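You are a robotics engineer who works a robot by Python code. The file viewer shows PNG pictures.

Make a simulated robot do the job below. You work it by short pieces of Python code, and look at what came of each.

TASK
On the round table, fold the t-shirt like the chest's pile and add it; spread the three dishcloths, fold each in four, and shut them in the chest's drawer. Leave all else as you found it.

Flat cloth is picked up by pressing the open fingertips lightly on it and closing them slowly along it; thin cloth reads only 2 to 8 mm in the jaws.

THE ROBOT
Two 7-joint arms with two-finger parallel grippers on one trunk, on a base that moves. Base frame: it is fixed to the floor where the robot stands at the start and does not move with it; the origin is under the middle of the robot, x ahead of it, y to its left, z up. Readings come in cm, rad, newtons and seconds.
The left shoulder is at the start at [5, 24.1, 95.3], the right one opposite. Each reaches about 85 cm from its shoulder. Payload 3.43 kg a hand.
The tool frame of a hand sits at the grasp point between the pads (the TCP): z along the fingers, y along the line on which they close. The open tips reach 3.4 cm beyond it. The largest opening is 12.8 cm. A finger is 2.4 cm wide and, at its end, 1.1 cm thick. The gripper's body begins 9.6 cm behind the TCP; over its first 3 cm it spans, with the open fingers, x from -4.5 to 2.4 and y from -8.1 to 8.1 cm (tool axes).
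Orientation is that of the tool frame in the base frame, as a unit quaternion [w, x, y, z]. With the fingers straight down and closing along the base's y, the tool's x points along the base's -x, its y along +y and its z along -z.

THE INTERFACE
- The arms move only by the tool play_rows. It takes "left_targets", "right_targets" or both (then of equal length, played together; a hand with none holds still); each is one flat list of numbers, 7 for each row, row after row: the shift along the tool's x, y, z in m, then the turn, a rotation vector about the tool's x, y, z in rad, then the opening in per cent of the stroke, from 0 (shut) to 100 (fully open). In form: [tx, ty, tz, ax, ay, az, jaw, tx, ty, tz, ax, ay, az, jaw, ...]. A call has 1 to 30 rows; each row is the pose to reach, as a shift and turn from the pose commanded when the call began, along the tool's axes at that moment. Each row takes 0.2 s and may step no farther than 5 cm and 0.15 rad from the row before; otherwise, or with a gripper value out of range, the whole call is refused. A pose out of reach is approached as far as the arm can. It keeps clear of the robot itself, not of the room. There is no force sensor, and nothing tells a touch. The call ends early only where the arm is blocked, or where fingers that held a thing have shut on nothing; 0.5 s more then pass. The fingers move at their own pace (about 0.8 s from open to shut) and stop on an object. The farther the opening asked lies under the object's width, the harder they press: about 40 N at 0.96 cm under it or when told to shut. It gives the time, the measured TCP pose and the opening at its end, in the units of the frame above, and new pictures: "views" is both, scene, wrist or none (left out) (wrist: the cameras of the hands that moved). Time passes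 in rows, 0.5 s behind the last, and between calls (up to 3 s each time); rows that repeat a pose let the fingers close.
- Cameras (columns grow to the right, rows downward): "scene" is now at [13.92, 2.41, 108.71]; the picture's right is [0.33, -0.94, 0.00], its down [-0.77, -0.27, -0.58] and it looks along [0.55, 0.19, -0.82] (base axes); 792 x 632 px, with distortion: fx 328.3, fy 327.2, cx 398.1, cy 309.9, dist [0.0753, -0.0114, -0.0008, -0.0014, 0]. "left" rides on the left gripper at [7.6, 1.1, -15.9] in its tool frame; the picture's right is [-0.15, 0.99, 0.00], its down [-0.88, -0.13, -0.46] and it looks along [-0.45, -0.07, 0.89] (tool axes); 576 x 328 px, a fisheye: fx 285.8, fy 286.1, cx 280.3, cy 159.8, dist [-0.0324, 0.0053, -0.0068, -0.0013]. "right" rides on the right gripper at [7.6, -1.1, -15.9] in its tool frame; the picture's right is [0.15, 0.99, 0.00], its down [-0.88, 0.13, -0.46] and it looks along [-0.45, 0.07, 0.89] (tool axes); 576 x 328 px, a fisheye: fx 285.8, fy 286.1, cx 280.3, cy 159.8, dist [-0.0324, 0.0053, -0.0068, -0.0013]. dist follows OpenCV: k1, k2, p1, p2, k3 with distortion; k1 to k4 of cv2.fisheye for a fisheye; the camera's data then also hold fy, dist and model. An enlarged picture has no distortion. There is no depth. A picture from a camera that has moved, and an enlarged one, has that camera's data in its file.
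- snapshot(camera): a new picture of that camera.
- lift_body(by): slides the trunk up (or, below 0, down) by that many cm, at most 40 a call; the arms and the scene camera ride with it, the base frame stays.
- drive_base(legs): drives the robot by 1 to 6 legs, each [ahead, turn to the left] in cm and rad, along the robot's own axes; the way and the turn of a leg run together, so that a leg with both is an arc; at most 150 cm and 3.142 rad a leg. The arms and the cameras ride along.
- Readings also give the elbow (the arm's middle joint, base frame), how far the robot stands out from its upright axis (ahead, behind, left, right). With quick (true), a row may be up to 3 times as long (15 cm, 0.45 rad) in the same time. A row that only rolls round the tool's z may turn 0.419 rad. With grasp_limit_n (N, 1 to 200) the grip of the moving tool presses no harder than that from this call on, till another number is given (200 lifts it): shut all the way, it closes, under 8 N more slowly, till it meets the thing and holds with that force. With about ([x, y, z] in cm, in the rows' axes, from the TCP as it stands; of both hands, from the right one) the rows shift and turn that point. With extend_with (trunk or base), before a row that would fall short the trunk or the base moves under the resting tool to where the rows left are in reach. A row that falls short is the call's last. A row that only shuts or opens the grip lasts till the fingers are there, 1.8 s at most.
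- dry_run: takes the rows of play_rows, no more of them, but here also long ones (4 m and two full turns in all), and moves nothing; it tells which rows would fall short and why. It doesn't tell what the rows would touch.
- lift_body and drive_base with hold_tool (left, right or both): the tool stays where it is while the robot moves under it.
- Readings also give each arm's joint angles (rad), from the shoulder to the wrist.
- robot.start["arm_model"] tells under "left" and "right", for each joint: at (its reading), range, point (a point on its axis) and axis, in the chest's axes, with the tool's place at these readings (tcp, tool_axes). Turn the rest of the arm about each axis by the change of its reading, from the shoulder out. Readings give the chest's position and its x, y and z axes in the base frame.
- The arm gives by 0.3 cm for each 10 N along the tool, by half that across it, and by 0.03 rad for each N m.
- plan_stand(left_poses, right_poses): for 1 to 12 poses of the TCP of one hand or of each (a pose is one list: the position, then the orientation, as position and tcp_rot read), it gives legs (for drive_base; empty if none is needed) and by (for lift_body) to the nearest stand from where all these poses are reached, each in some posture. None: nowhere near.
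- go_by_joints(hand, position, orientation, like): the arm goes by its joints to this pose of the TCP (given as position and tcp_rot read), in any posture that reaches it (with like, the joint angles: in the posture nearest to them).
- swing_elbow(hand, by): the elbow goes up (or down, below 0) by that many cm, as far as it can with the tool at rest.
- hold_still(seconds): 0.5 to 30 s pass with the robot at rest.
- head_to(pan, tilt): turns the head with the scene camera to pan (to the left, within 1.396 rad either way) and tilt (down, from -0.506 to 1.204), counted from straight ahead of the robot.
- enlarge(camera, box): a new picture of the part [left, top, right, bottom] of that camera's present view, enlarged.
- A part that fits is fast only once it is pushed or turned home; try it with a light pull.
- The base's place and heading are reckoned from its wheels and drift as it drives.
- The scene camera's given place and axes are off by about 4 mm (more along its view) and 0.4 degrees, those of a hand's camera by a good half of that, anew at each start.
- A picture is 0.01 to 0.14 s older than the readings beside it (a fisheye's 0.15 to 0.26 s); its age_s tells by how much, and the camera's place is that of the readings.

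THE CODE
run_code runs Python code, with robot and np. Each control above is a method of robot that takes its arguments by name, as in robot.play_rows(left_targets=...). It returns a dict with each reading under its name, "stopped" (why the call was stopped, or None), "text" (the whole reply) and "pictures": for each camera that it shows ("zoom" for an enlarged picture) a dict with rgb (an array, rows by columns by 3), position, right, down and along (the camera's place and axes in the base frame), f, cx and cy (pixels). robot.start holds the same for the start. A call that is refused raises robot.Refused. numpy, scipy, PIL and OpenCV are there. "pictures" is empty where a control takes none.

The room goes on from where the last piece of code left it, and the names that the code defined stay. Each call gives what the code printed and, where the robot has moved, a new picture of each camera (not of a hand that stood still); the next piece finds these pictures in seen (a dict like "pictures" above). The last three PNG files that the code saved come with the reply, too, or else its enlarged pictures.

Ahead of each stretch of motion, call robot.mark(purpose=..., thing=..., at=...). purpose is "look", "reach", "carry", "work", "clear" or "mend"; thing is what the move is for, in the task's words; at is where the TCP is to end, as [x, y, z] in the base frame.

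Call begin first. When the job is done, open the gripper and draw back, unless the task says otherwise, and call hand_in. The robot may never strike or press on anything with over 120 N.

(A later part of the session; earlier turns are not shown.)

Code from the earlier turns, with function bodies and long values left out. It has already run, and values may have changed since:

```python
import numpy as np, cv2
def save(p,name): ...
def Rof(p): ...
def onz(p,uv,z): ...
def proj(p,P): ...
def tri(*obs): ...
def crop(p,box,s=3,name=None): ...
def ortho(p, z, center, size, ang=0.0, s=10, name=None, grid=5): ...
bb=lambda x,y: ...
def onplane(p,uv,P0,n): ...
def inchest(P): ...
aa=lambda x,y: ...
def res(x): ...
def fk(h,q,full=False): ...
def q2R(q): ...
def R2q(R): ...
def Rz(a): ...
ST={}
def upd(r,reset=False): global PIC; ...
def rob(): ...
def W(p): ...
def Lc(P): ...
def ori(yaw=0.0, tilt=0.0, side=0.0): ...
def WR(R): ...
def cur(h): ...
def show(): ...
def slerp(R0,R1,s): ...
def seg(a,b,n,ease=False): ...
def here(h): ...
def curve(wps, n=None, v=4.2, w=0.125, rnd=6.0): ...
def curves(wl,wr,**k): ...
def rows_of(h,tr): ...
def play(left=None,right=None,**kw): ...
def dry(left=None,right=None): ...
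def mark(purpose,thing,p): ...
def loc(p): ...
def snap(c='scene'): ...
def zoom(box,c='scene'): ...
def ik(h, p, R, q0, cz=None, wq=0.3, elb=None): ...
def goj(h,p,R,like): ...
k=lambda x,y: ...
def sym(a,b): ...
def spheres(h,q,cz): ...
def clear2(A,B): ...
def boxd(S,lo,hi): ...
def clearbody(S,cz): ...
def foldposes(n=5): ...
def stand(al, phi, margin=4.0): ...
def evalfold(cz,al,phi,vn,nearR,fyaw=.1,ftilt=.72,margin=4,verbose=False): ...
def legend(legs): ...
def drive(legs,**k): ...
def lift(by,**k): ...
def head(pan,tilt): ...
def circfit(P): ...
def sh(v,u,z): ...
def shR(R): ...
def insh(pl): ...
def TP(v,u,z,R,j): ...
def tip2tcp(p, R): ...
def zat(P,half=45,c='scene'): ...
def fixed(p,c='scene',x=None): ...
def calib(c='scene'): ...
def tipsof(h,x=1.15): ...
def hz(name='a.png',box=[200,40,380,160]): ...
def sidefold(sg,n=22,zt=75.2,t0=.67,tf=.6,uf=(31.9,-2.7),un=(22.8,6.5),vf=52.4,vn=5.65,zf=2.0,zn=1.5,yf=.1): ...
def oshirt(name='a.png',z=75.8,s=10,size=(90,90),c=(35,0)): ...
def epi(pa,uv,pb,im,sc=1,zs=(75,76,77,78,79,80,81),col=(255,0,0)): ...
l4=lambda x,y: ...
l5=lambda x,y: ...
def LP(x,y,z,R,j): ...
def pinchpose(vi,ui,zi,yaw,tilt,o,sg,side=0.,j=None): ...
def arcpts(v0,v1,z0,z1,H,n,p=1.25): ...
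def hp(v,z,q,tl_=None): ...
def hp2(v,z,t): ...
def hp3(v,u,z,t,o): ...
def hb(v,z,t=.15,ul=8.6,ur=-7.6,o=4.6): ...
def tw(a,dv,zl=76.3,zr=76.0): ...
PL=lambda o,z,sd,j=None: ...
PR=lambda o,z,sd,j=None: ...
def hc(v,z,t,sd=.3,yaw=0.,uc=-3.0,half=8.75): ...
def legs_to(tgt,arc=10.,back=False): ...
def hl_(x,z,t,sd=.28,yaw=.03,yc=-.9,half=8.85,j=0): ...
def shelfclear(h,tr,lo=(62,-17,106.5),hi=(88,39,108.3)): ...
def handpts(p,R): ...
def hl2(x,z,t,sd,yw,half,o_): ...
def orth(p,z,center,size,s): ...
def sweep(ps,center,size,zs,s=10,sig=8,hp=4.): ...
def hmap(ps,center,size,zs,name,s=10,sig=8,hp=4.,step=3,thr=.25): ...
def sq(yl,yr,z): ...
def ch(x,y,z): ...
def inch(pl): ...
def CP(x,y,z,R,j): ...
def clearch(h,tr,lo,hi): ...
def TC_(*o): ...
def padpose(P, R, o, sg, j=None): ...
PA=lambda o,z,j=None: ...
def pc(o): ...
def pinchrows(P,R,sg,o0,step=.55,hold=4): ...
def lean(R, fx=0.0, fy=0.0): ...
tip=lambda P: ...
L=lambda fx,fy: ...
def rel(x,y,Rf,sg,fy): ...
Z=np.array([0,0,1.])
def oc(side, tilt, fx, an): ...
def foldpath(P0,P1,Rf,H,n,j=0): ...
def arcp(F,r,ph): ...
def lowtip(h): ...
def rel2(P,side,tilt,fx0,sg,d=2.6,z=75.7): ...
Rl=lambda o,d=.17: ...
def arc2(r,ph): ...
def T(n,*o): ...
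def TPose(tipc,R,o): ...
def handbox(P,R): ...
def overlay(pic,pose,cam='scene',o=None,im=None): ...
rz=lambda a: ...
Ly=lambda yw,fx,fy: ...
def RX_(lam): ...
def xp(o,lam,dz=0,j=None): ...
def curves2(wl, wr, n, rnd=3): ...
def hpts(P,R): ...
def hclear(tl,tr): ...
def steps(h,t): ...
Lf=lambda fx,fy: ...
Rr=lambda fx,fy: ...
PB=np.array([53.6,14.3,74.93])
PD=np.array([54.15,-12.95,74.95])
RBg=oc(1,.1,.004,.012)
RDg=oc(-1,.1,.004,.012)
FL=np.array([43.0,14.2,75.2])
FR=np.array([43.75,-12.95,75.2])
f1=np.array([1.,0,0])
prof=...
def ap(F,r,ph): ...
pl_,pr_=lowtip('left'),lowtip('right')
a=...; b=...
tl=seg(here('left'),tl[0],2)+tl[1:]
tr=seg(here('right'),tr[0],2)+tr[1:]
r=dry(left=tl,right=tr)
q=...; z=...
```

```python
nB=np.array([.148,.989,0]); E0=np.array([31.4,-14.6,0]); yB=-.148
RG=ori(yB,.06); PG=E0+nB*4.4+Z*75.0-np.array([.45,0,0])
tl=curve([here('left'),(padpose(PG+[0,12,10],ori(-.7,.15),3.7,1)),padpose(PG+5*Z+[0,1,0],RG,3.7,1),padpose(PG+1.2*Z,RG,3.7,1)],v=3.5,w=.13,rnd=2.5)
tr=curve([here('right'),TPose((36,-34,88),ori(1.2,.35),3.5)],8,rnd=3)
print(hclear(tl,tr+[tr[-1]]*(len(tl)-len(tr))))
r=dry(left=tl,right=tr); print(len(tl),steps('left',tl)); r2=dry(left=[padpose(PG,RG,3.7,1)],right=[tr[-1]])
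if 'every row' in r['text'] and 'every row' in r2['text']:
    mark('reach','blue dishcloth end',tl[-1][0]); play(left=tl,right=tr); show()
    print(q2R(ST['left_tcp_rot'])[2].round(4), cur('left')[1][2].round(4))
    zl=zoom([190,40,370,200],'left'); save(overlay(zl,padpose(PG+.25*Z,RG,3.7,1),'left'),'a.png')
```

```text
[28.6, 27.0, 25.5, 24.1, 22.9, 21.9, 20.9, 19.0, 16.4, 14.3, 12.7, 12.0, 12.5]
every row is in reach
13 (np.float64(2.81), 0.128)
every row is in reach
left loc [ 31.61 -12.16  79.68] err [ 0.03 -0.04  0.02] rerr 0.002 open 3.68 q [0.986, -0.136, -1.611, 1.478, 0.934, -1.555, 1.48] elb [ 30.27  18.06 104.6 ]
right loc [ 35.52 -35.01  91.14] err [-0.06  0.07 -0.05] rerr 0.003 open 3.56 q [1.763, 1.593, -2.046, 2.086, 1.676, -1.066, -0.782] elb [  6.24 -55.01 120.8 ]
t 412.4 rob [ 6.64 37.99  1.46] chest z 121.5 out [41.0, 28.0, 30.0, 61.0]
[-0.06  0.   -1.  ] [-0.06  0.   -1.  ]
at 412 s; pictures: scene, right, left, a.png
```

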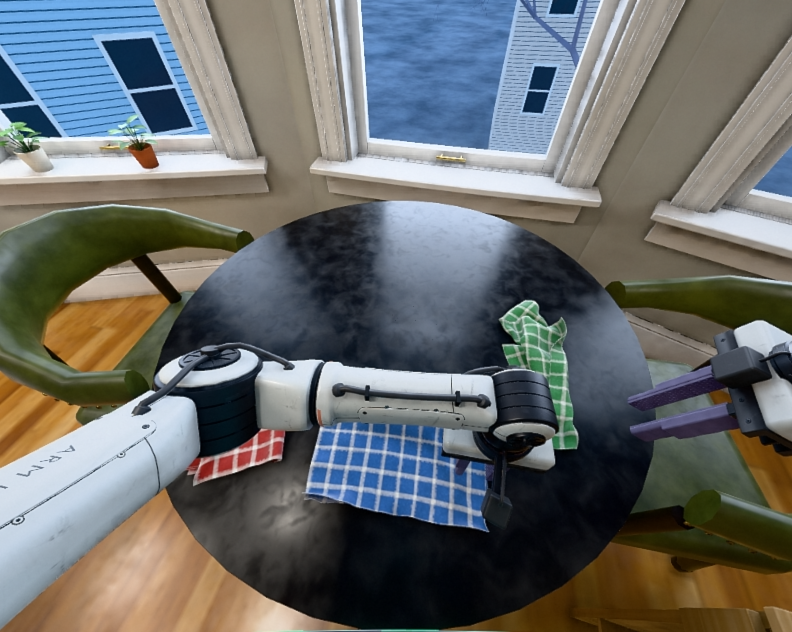

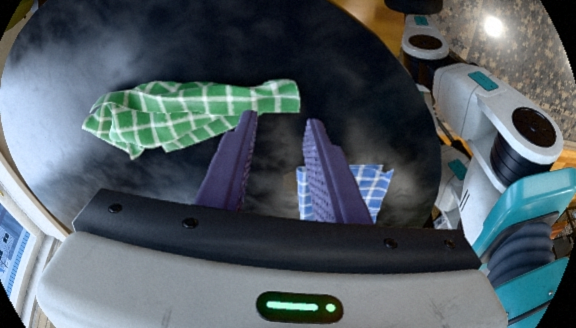

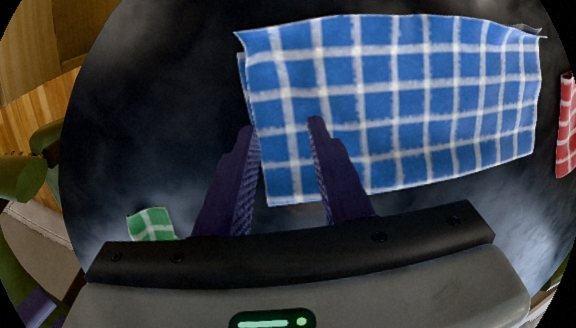

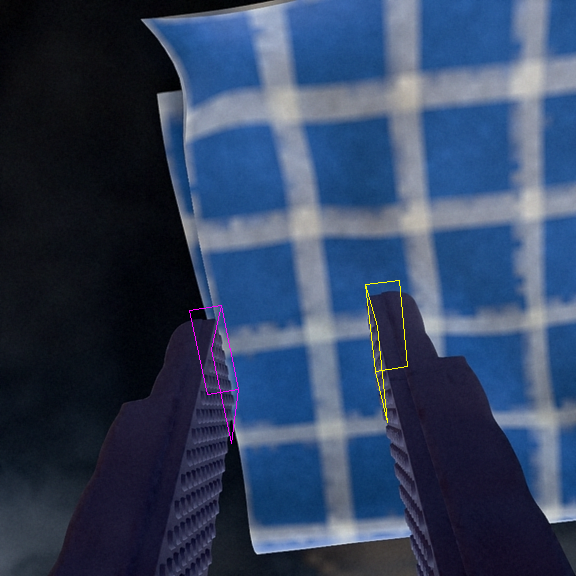

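```python
np.set_printoptions(precision=3,suppress=True)
PG=PG+nB*.55; PG[2]=74.93
t=[padpose(PG+dz*Z,RG,3.7,1) for dz in(.6,0)]+pinchrows(PG,RG,1,3.7,.42)
mark('reach','blue dishcloth end',t[-1][0]); play(left=t); show(); print(q2R(ST['left_tcp_rot'])[2])
zl=zoom([200,40,360,190],'left'); save(zl['rgb'],'a.png')
pr=snap('right'); uv=np.ravel(proj(fixed(pr,'right'),W(PG))); zr=zoom([uv[0]-50,uv[1]-50,uv[0]+50,uv[1]+50],'right'); save(zr['rgb'],'b.png')
```

```text
left loc [ 31.941 -10.019  78.67 ] err [ 0.021 -0.178  0.277] rerr 0.004 open 0.23 q [0.972, -0.065, -1.618, 1.532, 0.918, -1.538, 1.468] elb [ 30.32   20.282 104.1  ]
right loc [ 35.507 -35.016  91.14 ] err [-0.071  0.071 -0.054] rerr 0.003 open 3.56 q [1.763, 1.593, -2.046, 2.084, 1.676, -1.065, -0.782] elb [  6.241 -55.007 120.8  ]
t 414.8 rob [ 6.64  37.99   1.458] chest z 121.5 out [41.0, 28.0, 30.0, 61.0]
[-0.057 -0.001 -0.998]
at 415 s; pictures: scene, left, a.png, b.png
```

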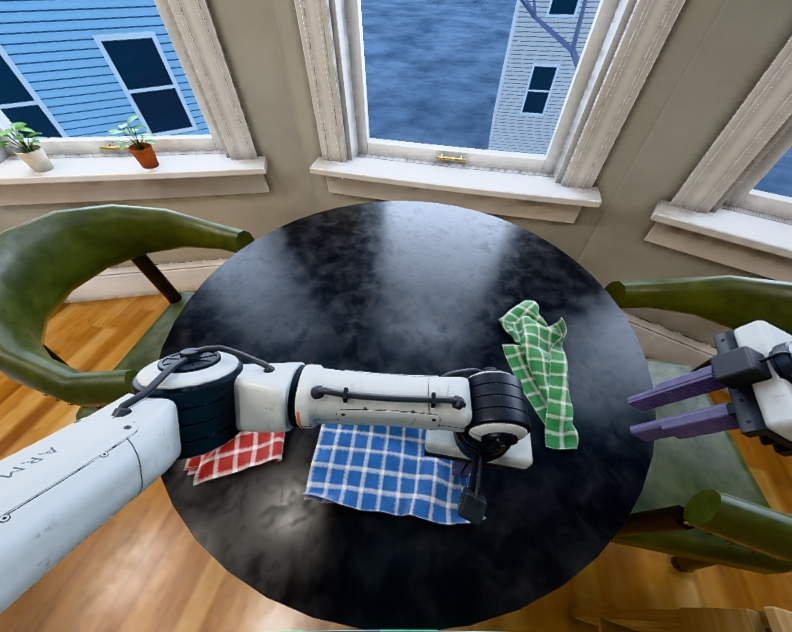

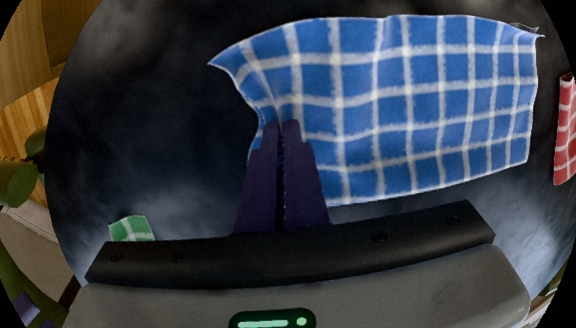

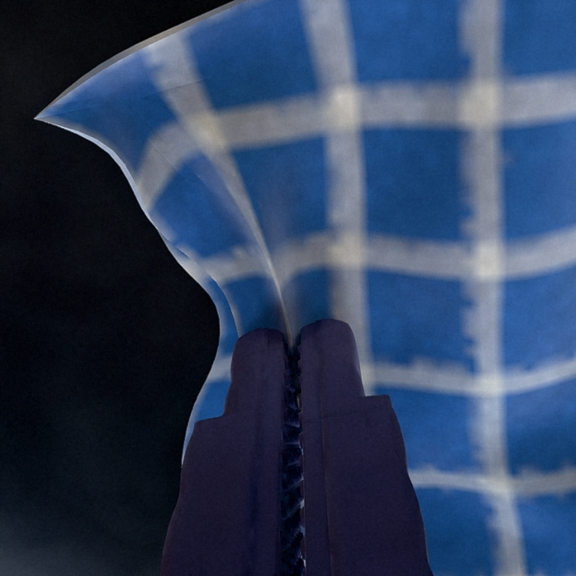

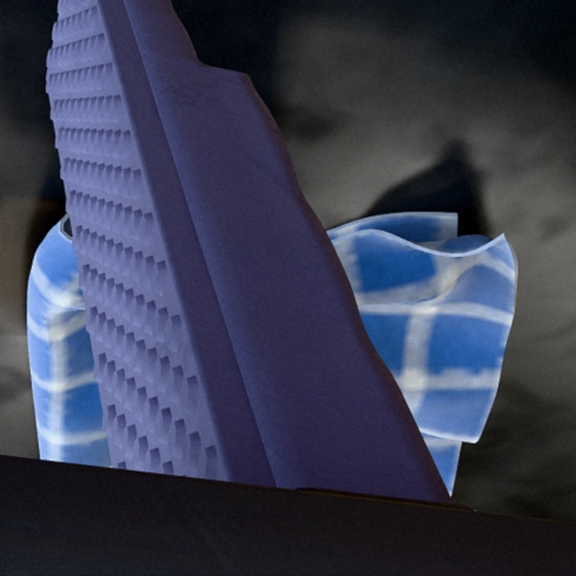

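```python
P0=lowtip('left'); print(P0)
t=[LP(*(P0+nB*a+Z*b),lean(RG,0,-f),0) for a,b,f in ((0,.8,.0),(.5,2.4,.06),(1.3,4.2,.13),(2.0,5.2,.2))]
mark('work','blue dishcloth second fold',t[-1][0]); play(left=t); show()
zl=zoom([170,10,400,200],'left'); save(zl['rgb'],'a.png')
pr=snap('right'); uv=np.ravel(proj(fixed(pr,'right'),W(PG))); zr=zoom([uv[0]-60,uv[1]-50,uv[0]+60,uv[1]+50],'right'); save(zr['rgb'],'b.png'); save(zat((31,-10,77),70)['rgb'],'c.png')
```

```text
[31.668 -9.803 74.971]
left loc [32.471 -7.241 83.56 ] err [ 0.043 -0.03  -0.033] rerr 0.007 open 0.23 q [0.993, 0.171, -1.518, 1.84, 0.934, -1.464, 1.48] elb [ 30.901  27.593 104.9  ]
right loc [ 35.527 -35.014  91.14 ] err [-0.051  0.073 -0.054] rerr 0.003 open 3.56 q [1.761, 1.592, -2.047, 2.084, 1.676, -1.061, -0.784] elb [  6.241 -55.007 120.9  ]
t 416.7 rob [ 6.64  37.99   1.458] chest z 121.62 out [41.0, 28.0, 32.0, 61.0]
at 417 s; pictures: scene, left, a.png, b.png, c.png
```

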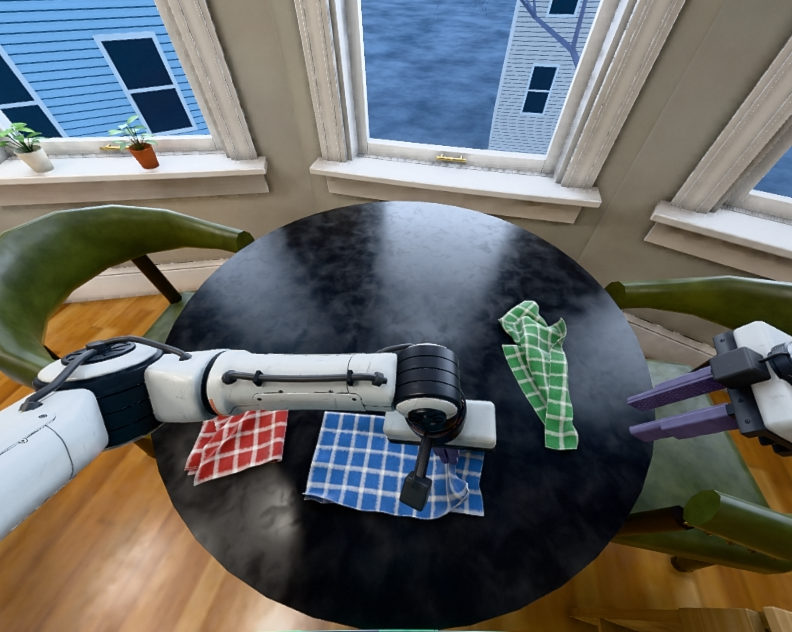

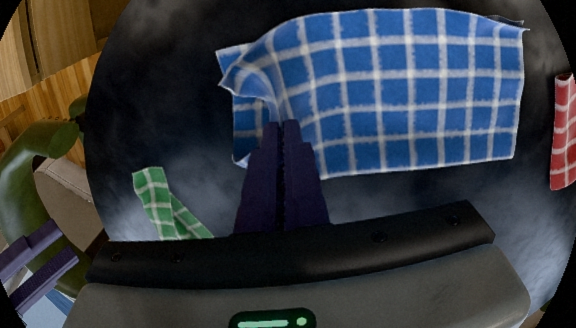

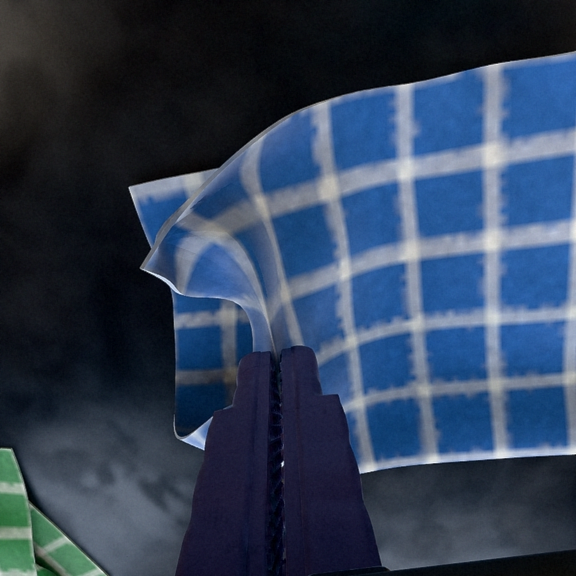

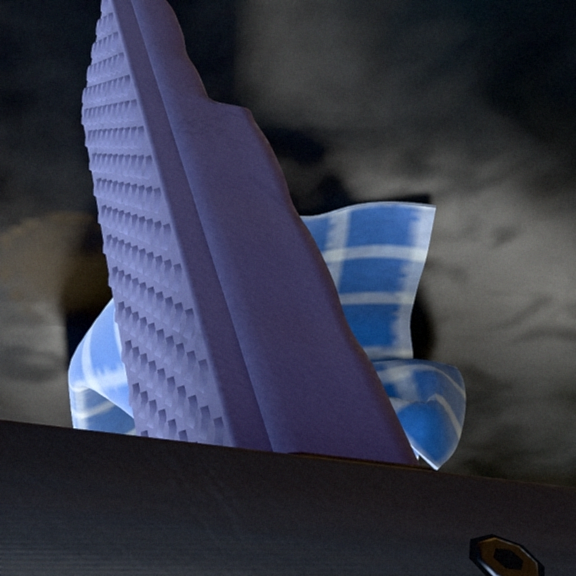

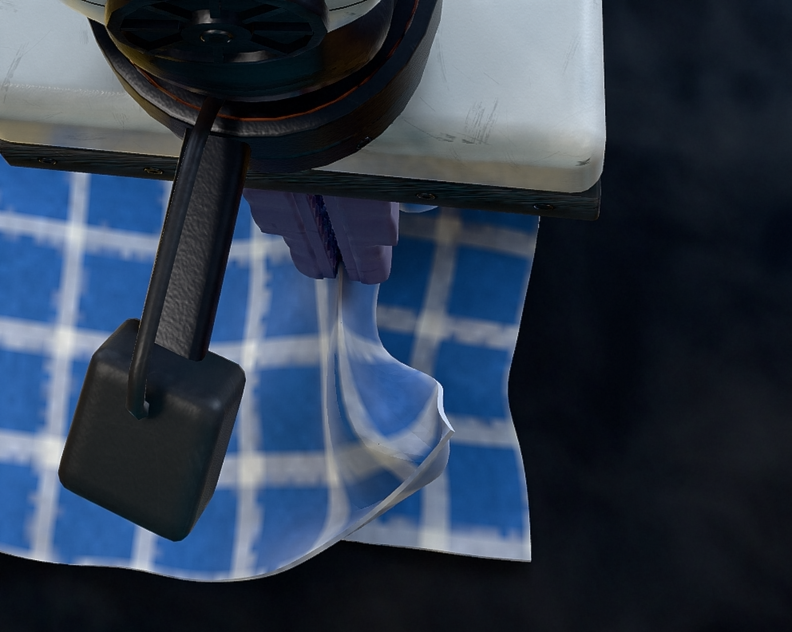

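```python
z=zat((31,-10,77),70); q=loc(fixed(z))
for uv in [(531,560),(522,440),(510,385),(520,325),(540,215),(345,541)]: print(onz(q,uv,75.15))
z=zat((34,0,75),110); q=loc(fixed(z)); o=ortho(q,75.3,(34,0),(40,24),0,24,'a.png',2)
print(lowtip('left'))
```

```text
[ 25.66  -13.111  75.15 ]
[ 28.634 -13.328  75.15 ]
[ 30.071 -13.204  75.15 ]
[ 31.703 -13.75   75.15 ]
[ 34.867 -14.859  75.15 ]
[26.077 -8.021 75.15 ]
[31.964 -7.825 80.213]
at 417 s; pictures: a.png
```

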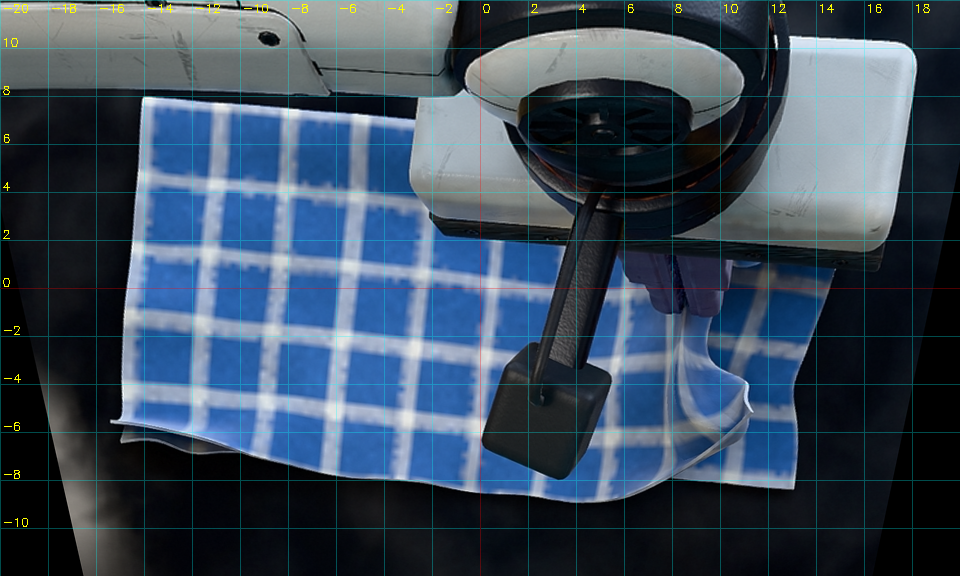

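```python
RLv=lambda f:lean(ori(yB,.06),0,-f)
RP=ori(-.08,.08); PR=np.array([28.75,-10.0,74.92])
tl=curve([here('left'),LP(32.6,-3.6,84.2,RLv(.78),0)],10,rnd=3)
tr=curve([here('right'),padpose(PR+[1,-9,8],lean(ori(.5,.1),0,.2),4.3,1),padpose(PR+[0,-1.5,3.5],lean(RP,0,.05),4.3,1),padpose(PR+1.3*Z,RP,4.3,1)],v=3.2,w=.125,rnd=2.5)
tl+=[tl[-1]]*(len(tr)-len(tl))
print(hclear(tl,tr),hclear([tl[-1]],[padpose(PR,RP,.3,1)]),steps('left',tl),steps('right',tr))
r=dry(left=tl+[tl[-1]],right=tr+[padpose(PR,RP,.3,1)])
```

```text
[16.1, 14.1, 12.2, 10.4, 8.9, 7.9, 7.7, 7.8, 7.6, 6.9, 5.9, 3.8] [1.9] (np.float64(0.8), 0.068) (np.float64(2.68), 0.125)
every row is in reach
at 417 s; pictures: scene
```

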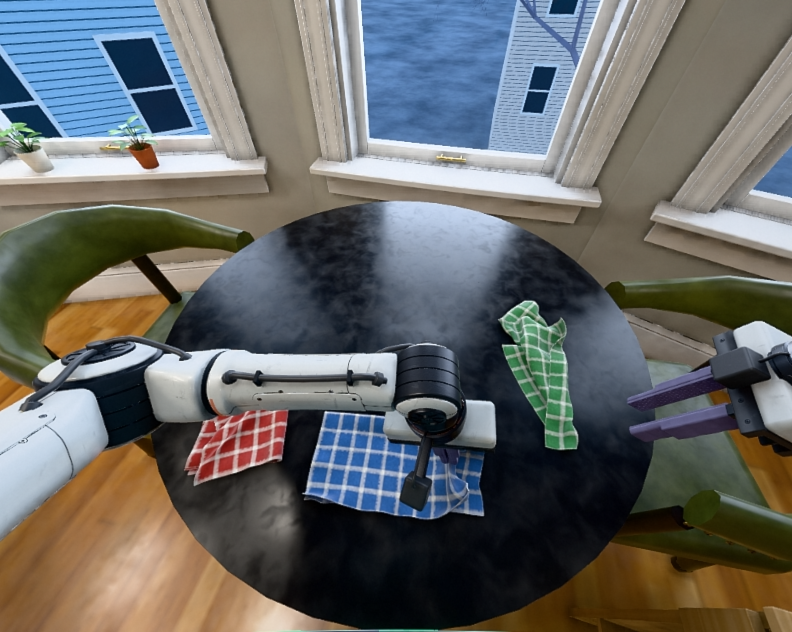

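```python
RP=ori(-.08,.2); PR=np.array([28.3,-10.0,74.92])
tl=curve([here('left'),LP(32.8,-2.3,84.6,RLv(.8),0)],10,rnd=3)
tr=curve([here('right'),padpose(PR+[1,-9,8],lean(ori(.5,.2),0,.2),4.3,1),padpose(PR+[0,-1.5,3.5],lean(RP,0,.05),4.3,1),padpose(PR+1.3*Z,RP,4.3,1)],v=3.2,w=.125,rnd=2.5)
tl+=[tl[-1]]*(len(tr)-len(tl))
print(hclear(tl,tr),hclear([tl[-1]],[padpose(PR,RP,.3,1)]),steps('left',tl),steps('right',tr))
r=dry(left=tl+[tl[-1]],right=tr+[padpose(PR,RP,.3,1)])
if 'every row' in r['text']:
    mark('mend','blue dishcloth lower layer',tr[-1][0]); play(left=tl,right=tr); show()
    zr=zoom([170,30,400,220],'right'); save(overlay(zr,padpose(PR+.25*Z,RP,4.3,1),'right'),'a.png'); print(q2R(ST['right_tcp_rot'])[2])
```

```text
[16.3, 14.7, 13.1, 11.7, 10.5, 9.7, 9.6, 9.8, 9.7, 8.7, 7.5, 4.9] [2.7] (np.float64(0.96), 0.07) (np.float64(2.69), 0.124)
every row is in reach
left loc [33.822  0.118 87.05 ] err [ 0.108  0.029 -0.062] rerr 0.004 open 0.23 q [0.787, 0.799, -1.346, 2.107, 1.176, -0.752, 1.026] elb [ 21.576  45.055 105.7  ]
right loc [ 28.592 -12.089  79.78 ] err [ 0.014  0.091 -0.001] rerr 0.004 open 4.28 q [1.211, 0.599, -1.995, 2.272, 0.73, -1.393, 1.95] elb [ 29.598 -39.983 111.4  ]
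t 419.6 rob [ 6.64  37.99   1.458] chest z 121.58 out [38.0, 28.0, 51.0, 47.0]
[-0.198 -0.    -0.98 ]
at 420 s; pictures: scene, right, left, a.png
```

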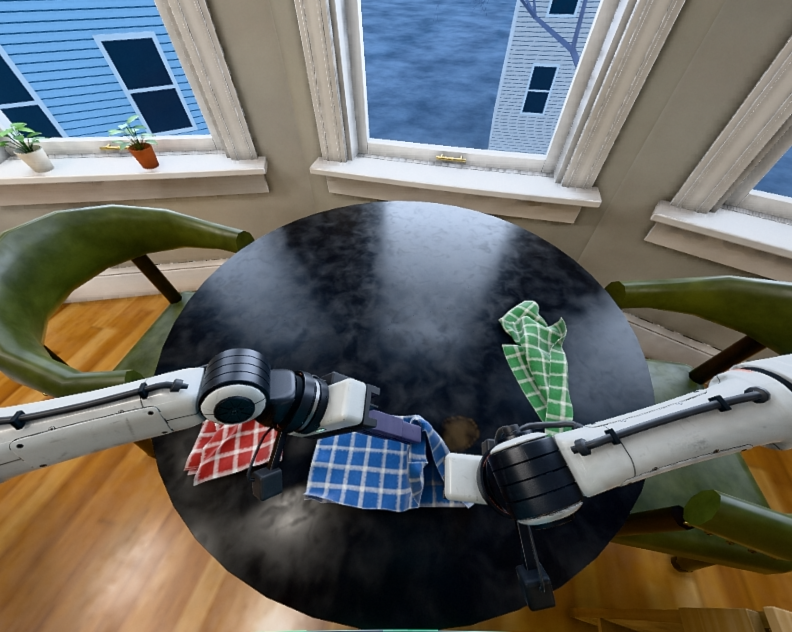

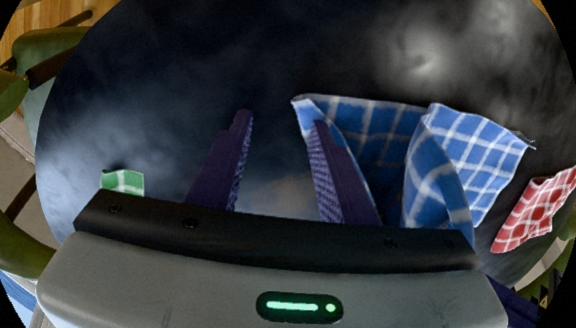

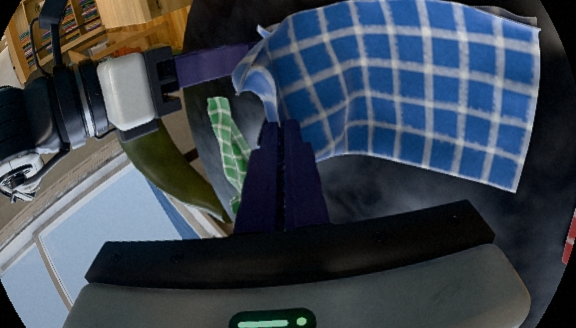

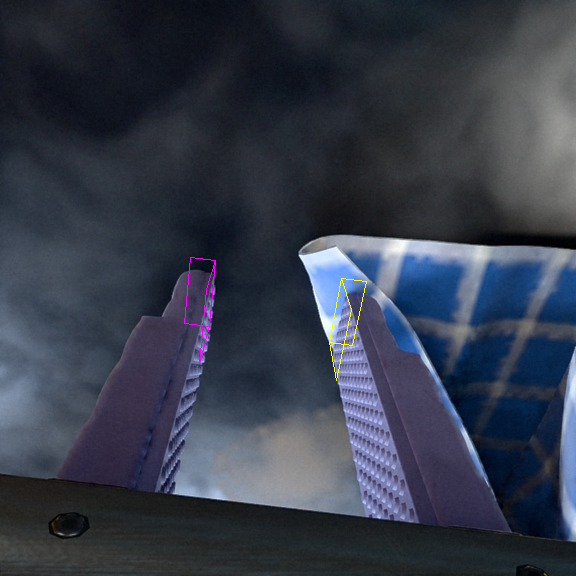

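```python
tr=curve([here('right'),padpose(PR+[0,-3,3],lean(RP,0,.1),4.3,1),padpose(PR+[0,-3.5,7],lean(RP,0,.25),4.3,1)],v=2.5,rnd=2)
r=dry(right=tr)
mark('mend','blue dishcloth lower layer',tr[-1][0]); play(right=tr); show()
zr=zoom([240,50,460,240],'right'); save(zr['rgb'],'a.png'); zs=zat((32,-5,78),70); save(zs['rgb'],'b.png'); zl=zoom([190,0,390,180],'left'); save(zl['rgb'],'c.png')
```

```text
every row is in reach
left loc [33.828  0.149 87.01 ] err [ 0.114  0.06  -0.102] rerr 0.004 open 0.23 q [0.785, 0.799, -1.347, 2.105, 1.176, -0.752, 1.025] elb [ 21.576  45.055 105.7  ]
right loc [ 28.585 -16.377  84.85 ] err [0.007 0.116 0.019] rerr 0.003 open 4.28 q [1.33, 1.058, -2.009, 2.475, 0.749, -1.059, 1.726] elb [ 21.084 -50.105 116.8  ]
t 420.8 rob [ 6.64  37.99   1.458] chest z 121.63 out [38.0, 28.0, 51.0, 57.0]
at 421 s; pictures: scene, right, a.png, b.png, c.png
```

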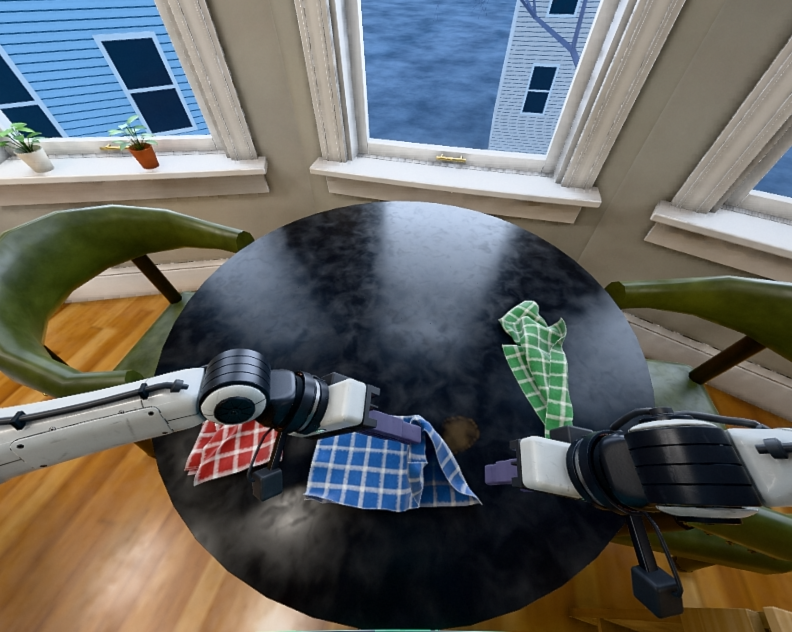

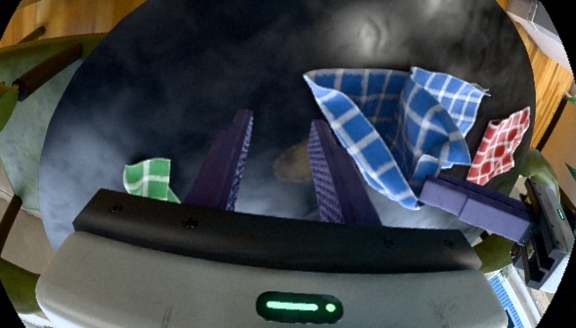

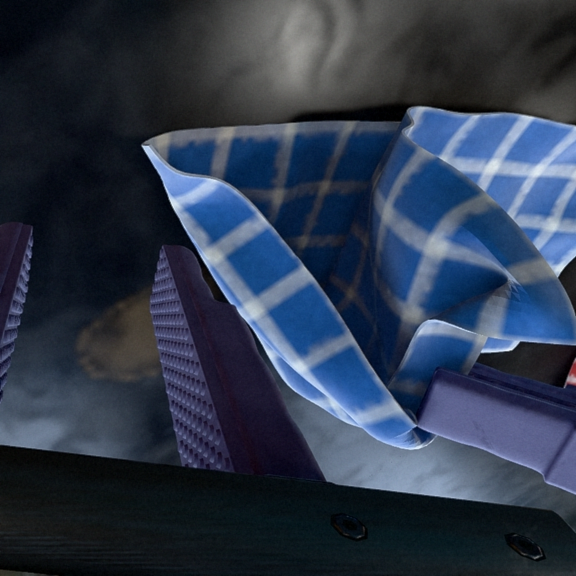

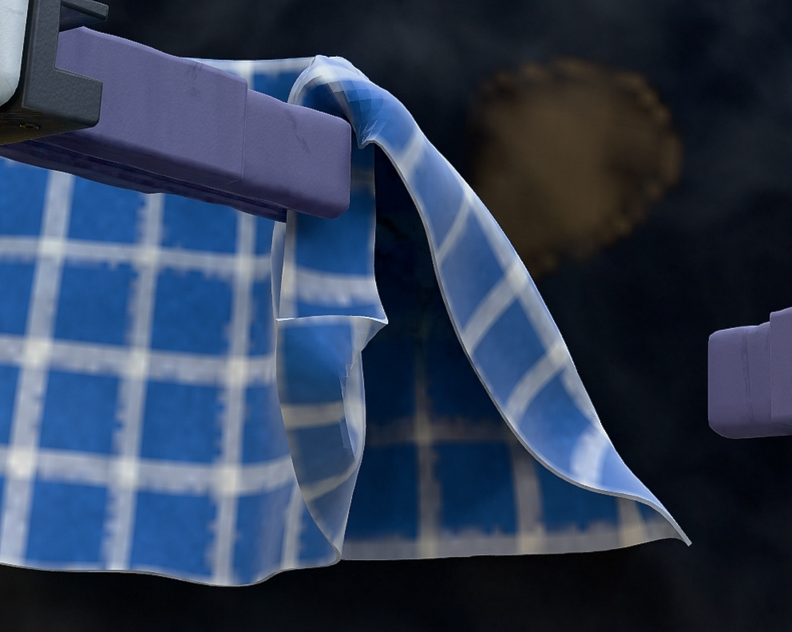

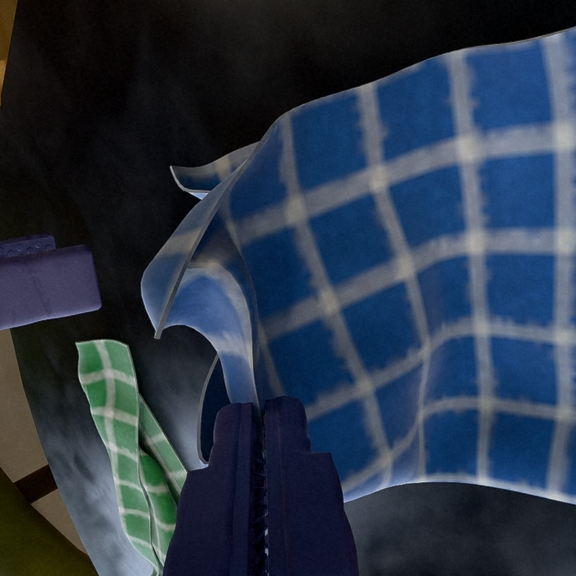

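```python
S_=loc(fixed(zs)); R_=loc(fixed(zr,'right')); L_=loc(fixed(zl,'left'))
T('corner',(S_,(691,545)),(R_,(143,145)),(L_,(171,167)))
e1_=T('l1',(S_,(574,481)),(R_,(216,180)))
e2_=T('l2',(S_,(506,418)),(R_,(262,217)))
e3_=T('l3',(S_,(462,340)),(R_,(302,268)))
e4_=T('l4',(S_,(436,258)),(R_,(348,335)))
e5_=T('l5',(S_,(396,165)),(R_,(395,402)))
T('x2',(S_,(562,352)),(R_,(205,262))); T('x3',(S_,(516,272)),(R_,(250,315)))
T('top corner',(S_,(387,322)),(R_,(428,320)),(L_,(157,338)))
T('near l1',(S_,(632,540)),(R_,(228,128))); T('near l2',(S_,(532,552)),(R_,(291,124)))
```

```text
corner [ 26.85 -12.74  76.9 ] [0.09, 0.04, 0.05]
l1 [28.23 -9.64 77.33] [0.01, 0.01]
l2 [29.55 -7.75 78.25] [0.04, 0.04]
l3 [31.04 -6.45 80.01] [0.08, 0.08]
l4 [32.33 -5.56 82.84] [0.06, 0.06]
l5 [33.94 -4.38 85.14] [0.1, 0.1]
x2 [31.54 -9.65 77.96] [0.15, 0.15]
x3 [33.   -8.19 80.07] [0.09, 0.09]
top corner [30.15 -4.34 85.21] [0.37, 0.37, 0.45]
near l1 [ 25.95 -10.56  79.13] [0.49, 0.49]
near l2 [25.83 -7.98 78.86] [0.36, 0.36]
at 421 s; pictures: none, as the robot has not moved
```

```python
tl=curve([here('left'),LP(32.2,-7.0,80.8,RLv(.87),0)],5,rnd=2)
r=dry(left=tl); print(hclear(tl,[here('right')]*5))
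mark('mend','blue dishcloth lower layer',tl[-1][0]); play(left=tl); show()
zr=zoom([240,50,460,240],'right'); save(zr['rgb'],'a.png'); zs=zat((32,-7,78),70); save(zs['rgb'],'b.png'); zl=zoom([190,0,390,180],'left'); save(zl['rgb'],'c.png')
```

```text
every row is in reach
[11.3, 10.2, 9.0, 8.0, 7.7]
left loc [33.186 -4.483 83.1  ] err [ 0.052 -0.04  -0.039] rerr 0.004 open 0.23 q [0.691, 0.66, -1.382, 1.962, 1.098, -0.639, 0.988] elb [ 21.66   41.643 102.1  ]
right loc [ 28.585 -16.377  84.84 ] err [0.007 0.116 0.009] rerr 0.003 open 4.28 q [1.33, 1.058, -2.007, 2.475, 0.749, -1.058, 1.726] elb [ 21.084 -50.105 116.8  ]
t 422.3 rob [ 6.64  37.99   1.458] chest z 121.63 out [37.0, 28.0, 48.0, 57.0]
at 422 s; pictures: scene, left, a.png, b.png, c.png
```

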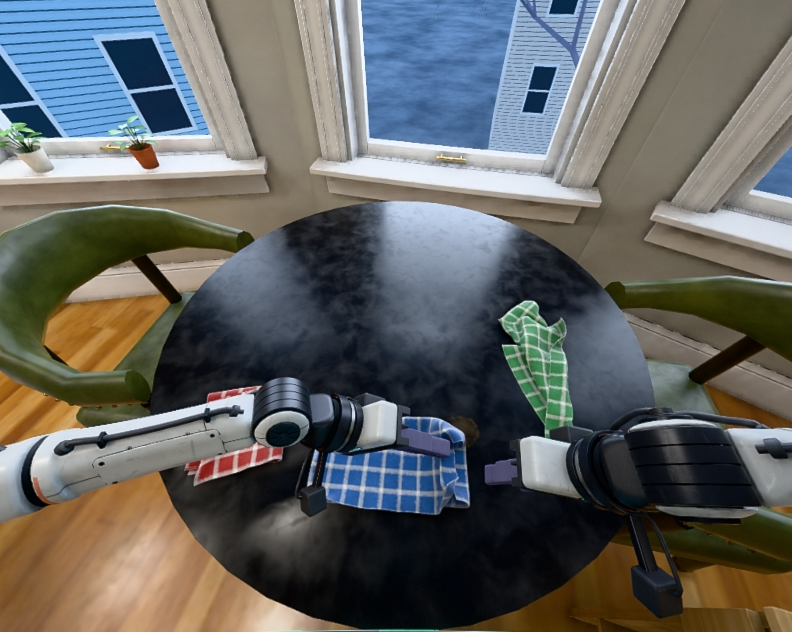

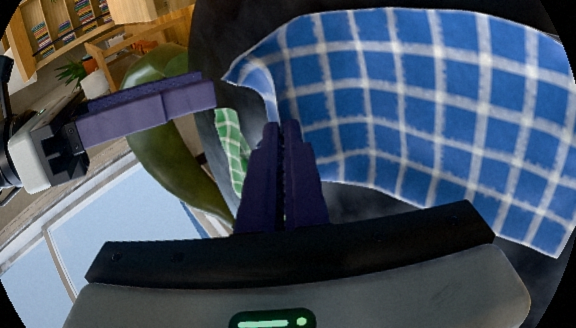

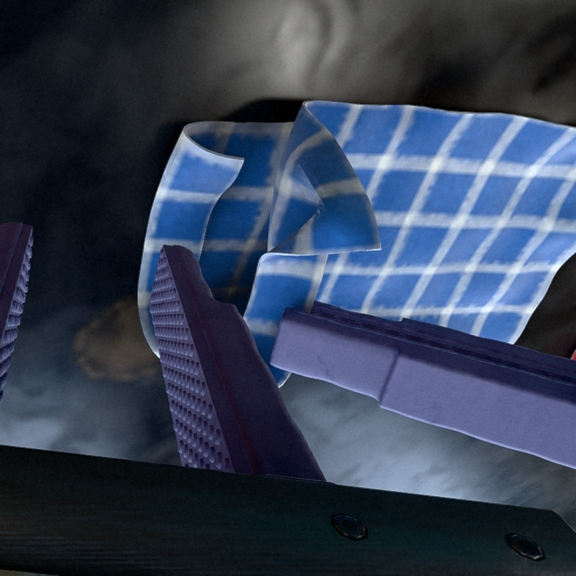

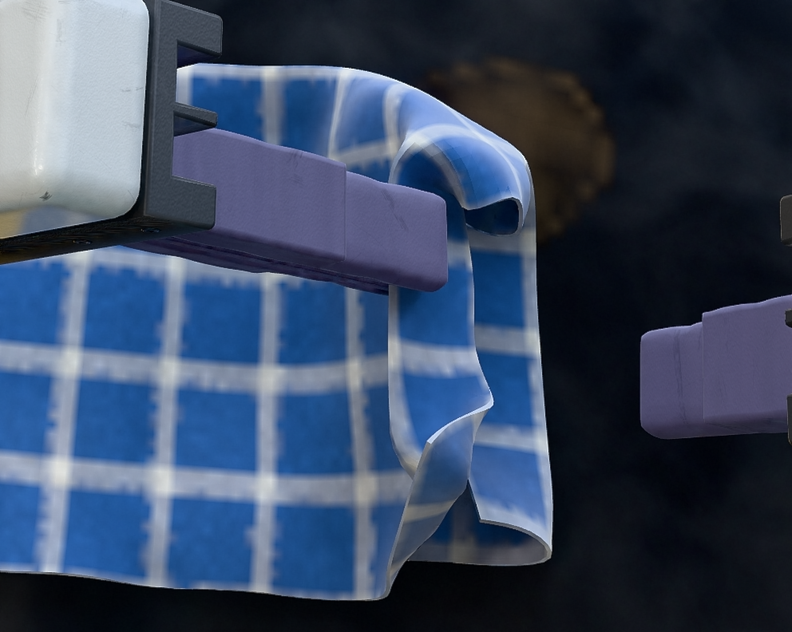

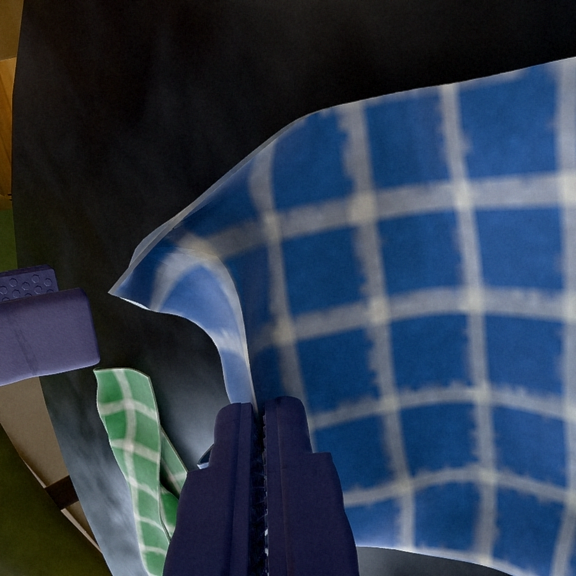

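```python
S_=loc(fixed(zs)); R_=loc(fixed(zr,'right')); L_=loc(fixed(zl,'left'))
T('corner',(S_,(480,521)),(R_,(243,160)))
T('roll',(S_,(551,553)),(R_,(183,132)))
T('l1 x',(S_,(540,440)),(R_,(165,195)))
T('l1 edge',(S_,(474,433)),(R_,(213,201)))
T('l2 x',(S_,(535,340)),(R_,(150,243)))
T('top corner',(S_,(428,441)),(R_,(380,250)))
T('top bend',(S_,(492,402)),(R_,(262,254)),(L_,(135,295)))
T('top near bottom',(S_,(383,598)),(R_,(305,102)))
for uv in [(205,122),(222,170),(243,160)]: print([onplane(R_,uv,np.array([x,0,0]),np.array([1.,0,0])) for x in (25.8,26.3)])
```

```text
corner [27.25 -8.79 77.61] [0.07, 0.07]
roll [ 26.71 -10.87  76.17] [0.0, 0.0]
l1 x [ 29.68 -11.02  75.65] [0.01, 0.01]
l1 edge [29.71 -9.05 76.29] [0.01, 0.01]
l2 x [ 32.43 -11.26  75.18] [0.12, 0.12]
top corner [27.68 -6.69 83.92] [0.03, 0.03]
top bend [28.79 -9.21 81.96] [0.58, 0.4, 0.48]
top near bottom [25.52 -6.1  76.5 ] [0.02, 0.02]
[array([ 25.8  , -10.67 ,  77.603]), array([ 26.3  , -10.061,  76.265])]
[array([ 25.8  , -11.671,  81.698]), array([ 26.3  , -11.127,  80.624])]
[array([ 25.8  , -10.655,  81.01 ]), array([ 26.3  , -10.045,  79.892])]
at 422 s; pictures: none, as the robot has not moved
```

```python
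RP=lean(ori(-.06,.3),0,.08); PO=np.array([27.3,-11.55,75.35])   # outer pad, low corner
def rp(o,dy=0,dz=0,j=None,R=None): return padpose(PO+[0,dy,dz],RP if R is None else R,o,-1,j)
tr=curve([here('right'),rp(3.4,-1.6,3.6),rp(3.4,0,2.7)],5,rnd=1.5)+[rp(3.4,.1,1.4),rp(3.4,0,.5),rp(3.4,0,0)]
cl=[rp(2.8,0,.1),rp(2.2,.1,.3),rp(1.7,.2,.5),rp(1.3,.3,.65),rp(.8,.4,.75,0),rp(.3,.5,.8,0),rp(.2,.5,.8,0),rp(.2,.5,.8,0)]
print(hclear([here('left')]*16,tr+cl),steps('right',tr+cl)); r=dry(right=tr+cl)
```

```text
[6.5, 4.6, 3.5, 1.2, 0.7, 0.5, 0.5, 1.0, 0.9, 0.8, 0.8, 0.8, 0.9, 1.0, 1.1, 1.1] (np.float64(1.76), 0.061)
right hand would fall short: row 4, 5, 6, 7, 8, 9, 10, 11, 12 (row 4: the arm would meet the robot's body; short by 1.5 cm and 0.035 rad; another posture of the arm reaches the last pose; with extend_with the robot looks for a place from which the rows are in reach)
at 422 s; pictures: scene
```

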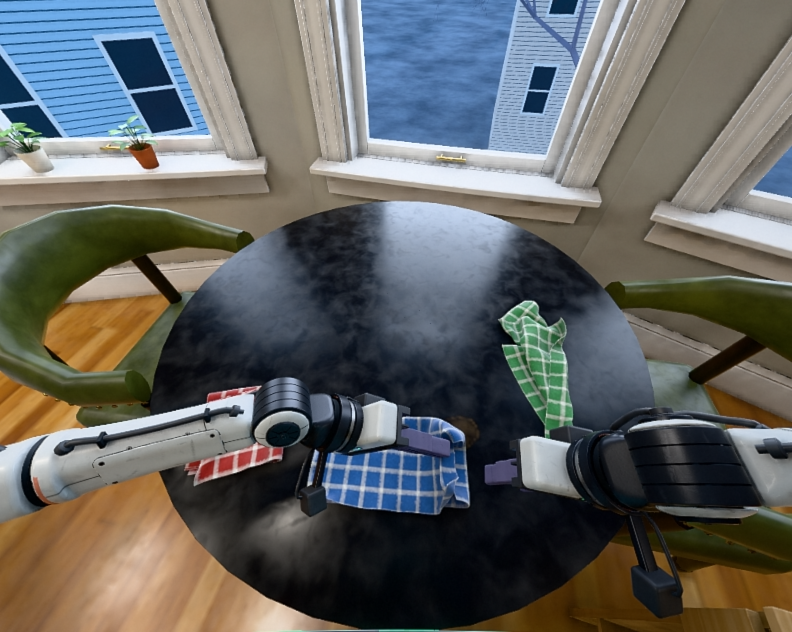

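```python
RP=lean(ori(-.06,.12),0,.08); PO=np.array([27.7,-11.55,75.35])
Lp=LP(34.3,-5.2,81.2,lean(ori(yB,-.28),0,-.87),0)
tr=curve([here('right'),rp(3.4,-1.6,3.6),rp(3.4,0,2.7)],5,rnd=1.5)+[rp(3.4,.1,1.4),rp(3.4,0,.5),rp(3.4,0,0)]
cl=[rp(2.8,0,.1),rp(2.2,.1,.3),rp(1.7,.2,.5),rp(1.3,.3,.65),rp(.8,.4,.75,0),rp(.3,.5,.8,0),rp(.2,.5,.8,0),rp(.2,.5,.8,0)]
tl=curve([here('left'),Lp],4,rnd=1.5)
print(hclear(tl+[Lp]*12,tr+cl),steps('right',tr+cl),steps('left',tl)); r=dry(left=tl,right=tr+cl)
if 'every row' in r['text']:
    mark('mend','blue dishcloth lower layer',tr[2][0]); play(left=tl,right=tr[:4]); show()
    zr=zoom([220,50,420,220],'right'); save(overlay(zr,tr[-1],'right'),'a.png'); zs=zat((32,-7,78),70); save(zs['rgb'],'b.png'); zl=zoom([170,0,370,180],'left'); save(zl['rgb'],'c.png')
```

```text
[7.0, 5.8, 4.6, 3.2, 2.4, 2.5, 3.1, 3.4, 3.5, 3.6, 3.6, 3.6, 3.6, 3.7, 3.8, 3.8] (np.float64(1.77), 0.056) (np.float64(0.7), 0.098)
every row is in reach
left loc [34.858 -2.633 83.5  ] err [ 0.138 -0.004  0.007] rerr 0.006 open 0.23 q [0.852, 0.569, -1.36, 1.663, 1.747, -0.955, 0.483] elb [ 25.652  39.277 104.   ]
right loc [ 28.269 -11.099  82.26 ] err [-0.001  0.09   0.004] rerr 0.003 open 3.36 q [1.295, 0.66, -1.967, 2.313, 0.873, -1.278, 1.871] elb [ 29.469 -41.507 113.9  ]
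t 423.6 rob [ 6.64  37.99   1.458] chest z 121.6 out [47.0, 28.0, 46.0, 48.0]
at 424 s; pictures: scene, right, left, a.png, b.png, c.png
```

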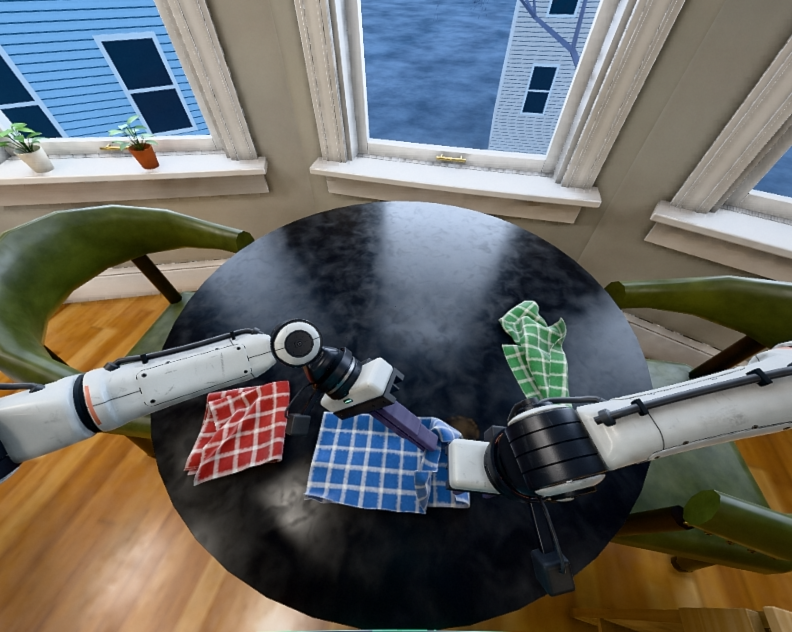

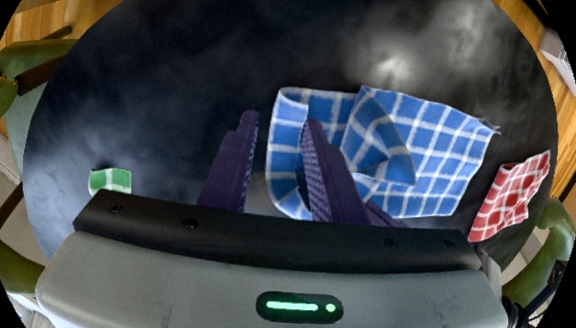

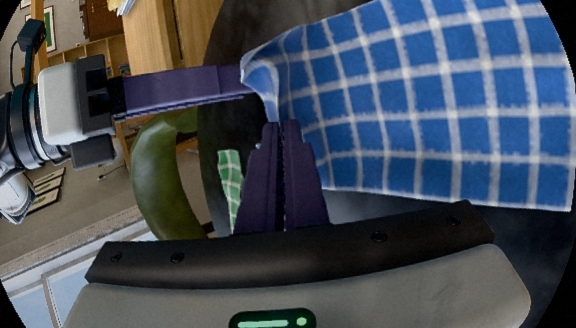

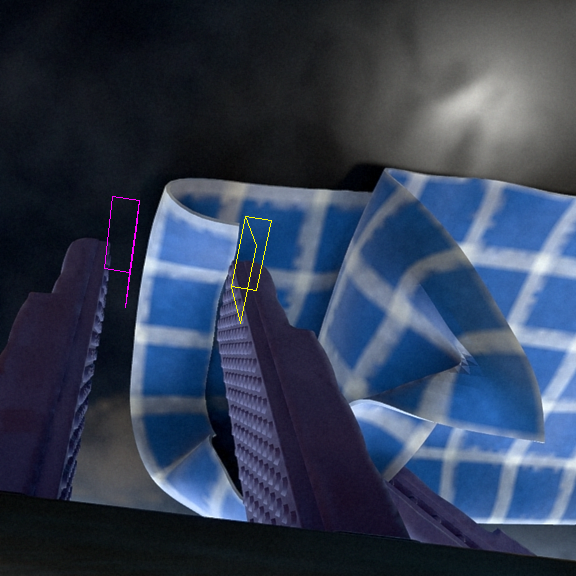

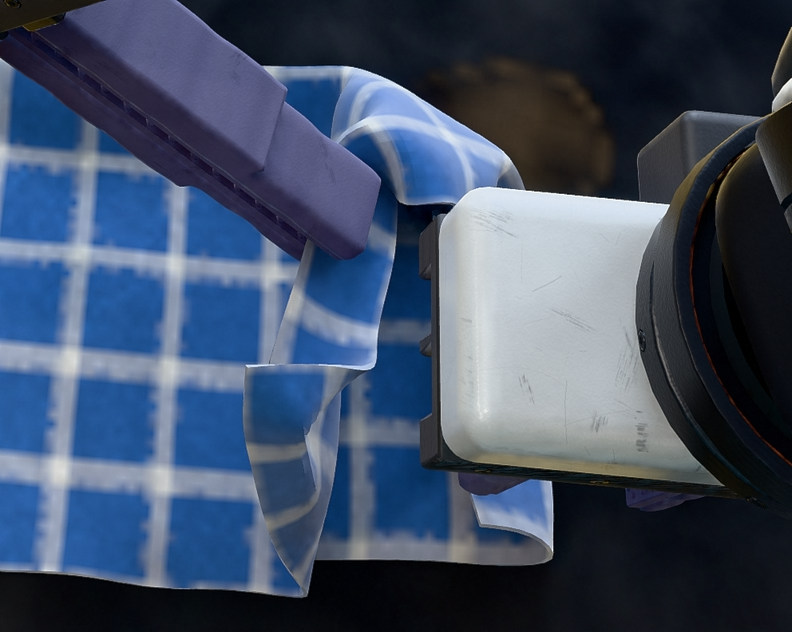

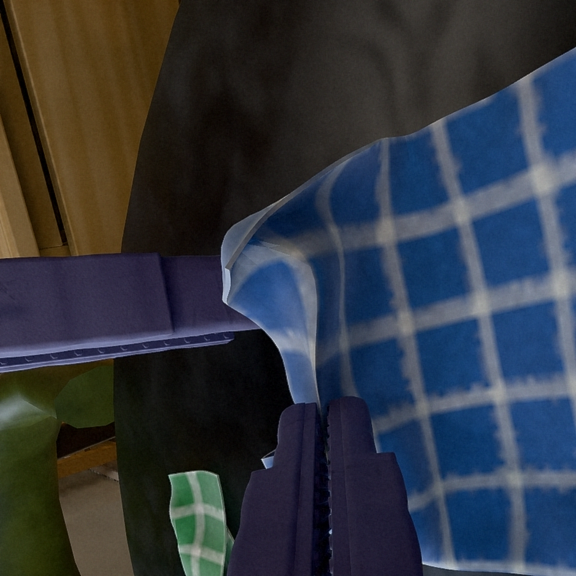

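```python
PO=np.array([28.0,-11.5,75.3])
t=[rp(3.7,0,2.6),rp(3.7,0,1.3),rp(3.7,0,.4),rp(3.7,0,0),rp(3.1,0,0),rp(2.6,0,.1),rp(2.1,.1,.3),rp(1.7,.2,.5),rp(1.3,.3,.6),rp(.8,.4,.65,0),rp(.3,.5,.7,0),rp(.2,.5,.7,0),rp(.2,.5,.7,0)]
mark('mend','blue dishcloth lower layer',t[-1][0]); play(right=t); show()
zr=zoom([220,50,420,220],'right'); save(zr['rgb'],'a.png'); zr=zoom([250,75,330,145],'right'); save(zr['rgb'],'b.png'); zs=zat((32,-7,78),70); save(zs['rgb'],'c.png')
```

```text
left loc [34.828 -2.637 83.46 ] err [ 0.108 -0.007 -0.033] rerr 0.002 open 0.23 q [0.852, 0.571, -1.36, 1.665, 1.744, -0.953, 0.485] elb [ 25.641  39.376 104.   ]
right loc [ 28.487 -11.155  79.41 ] err [ 0.016  0.052 -0.096] rerr 0.004 open 0.67 q [1.23, 0.649, -1.988, 2.244, 0.806, -1.239, 1.854] elb [ 29.038 -41.254 112.2  ]
t 426.4 rob [ 6.64  37.99   1.458] chest z 121.6 out [47.0, 28.0, 46.0, 48.0]
at 426 s; pictures: scene, right, a.png, b.png, c.png
```

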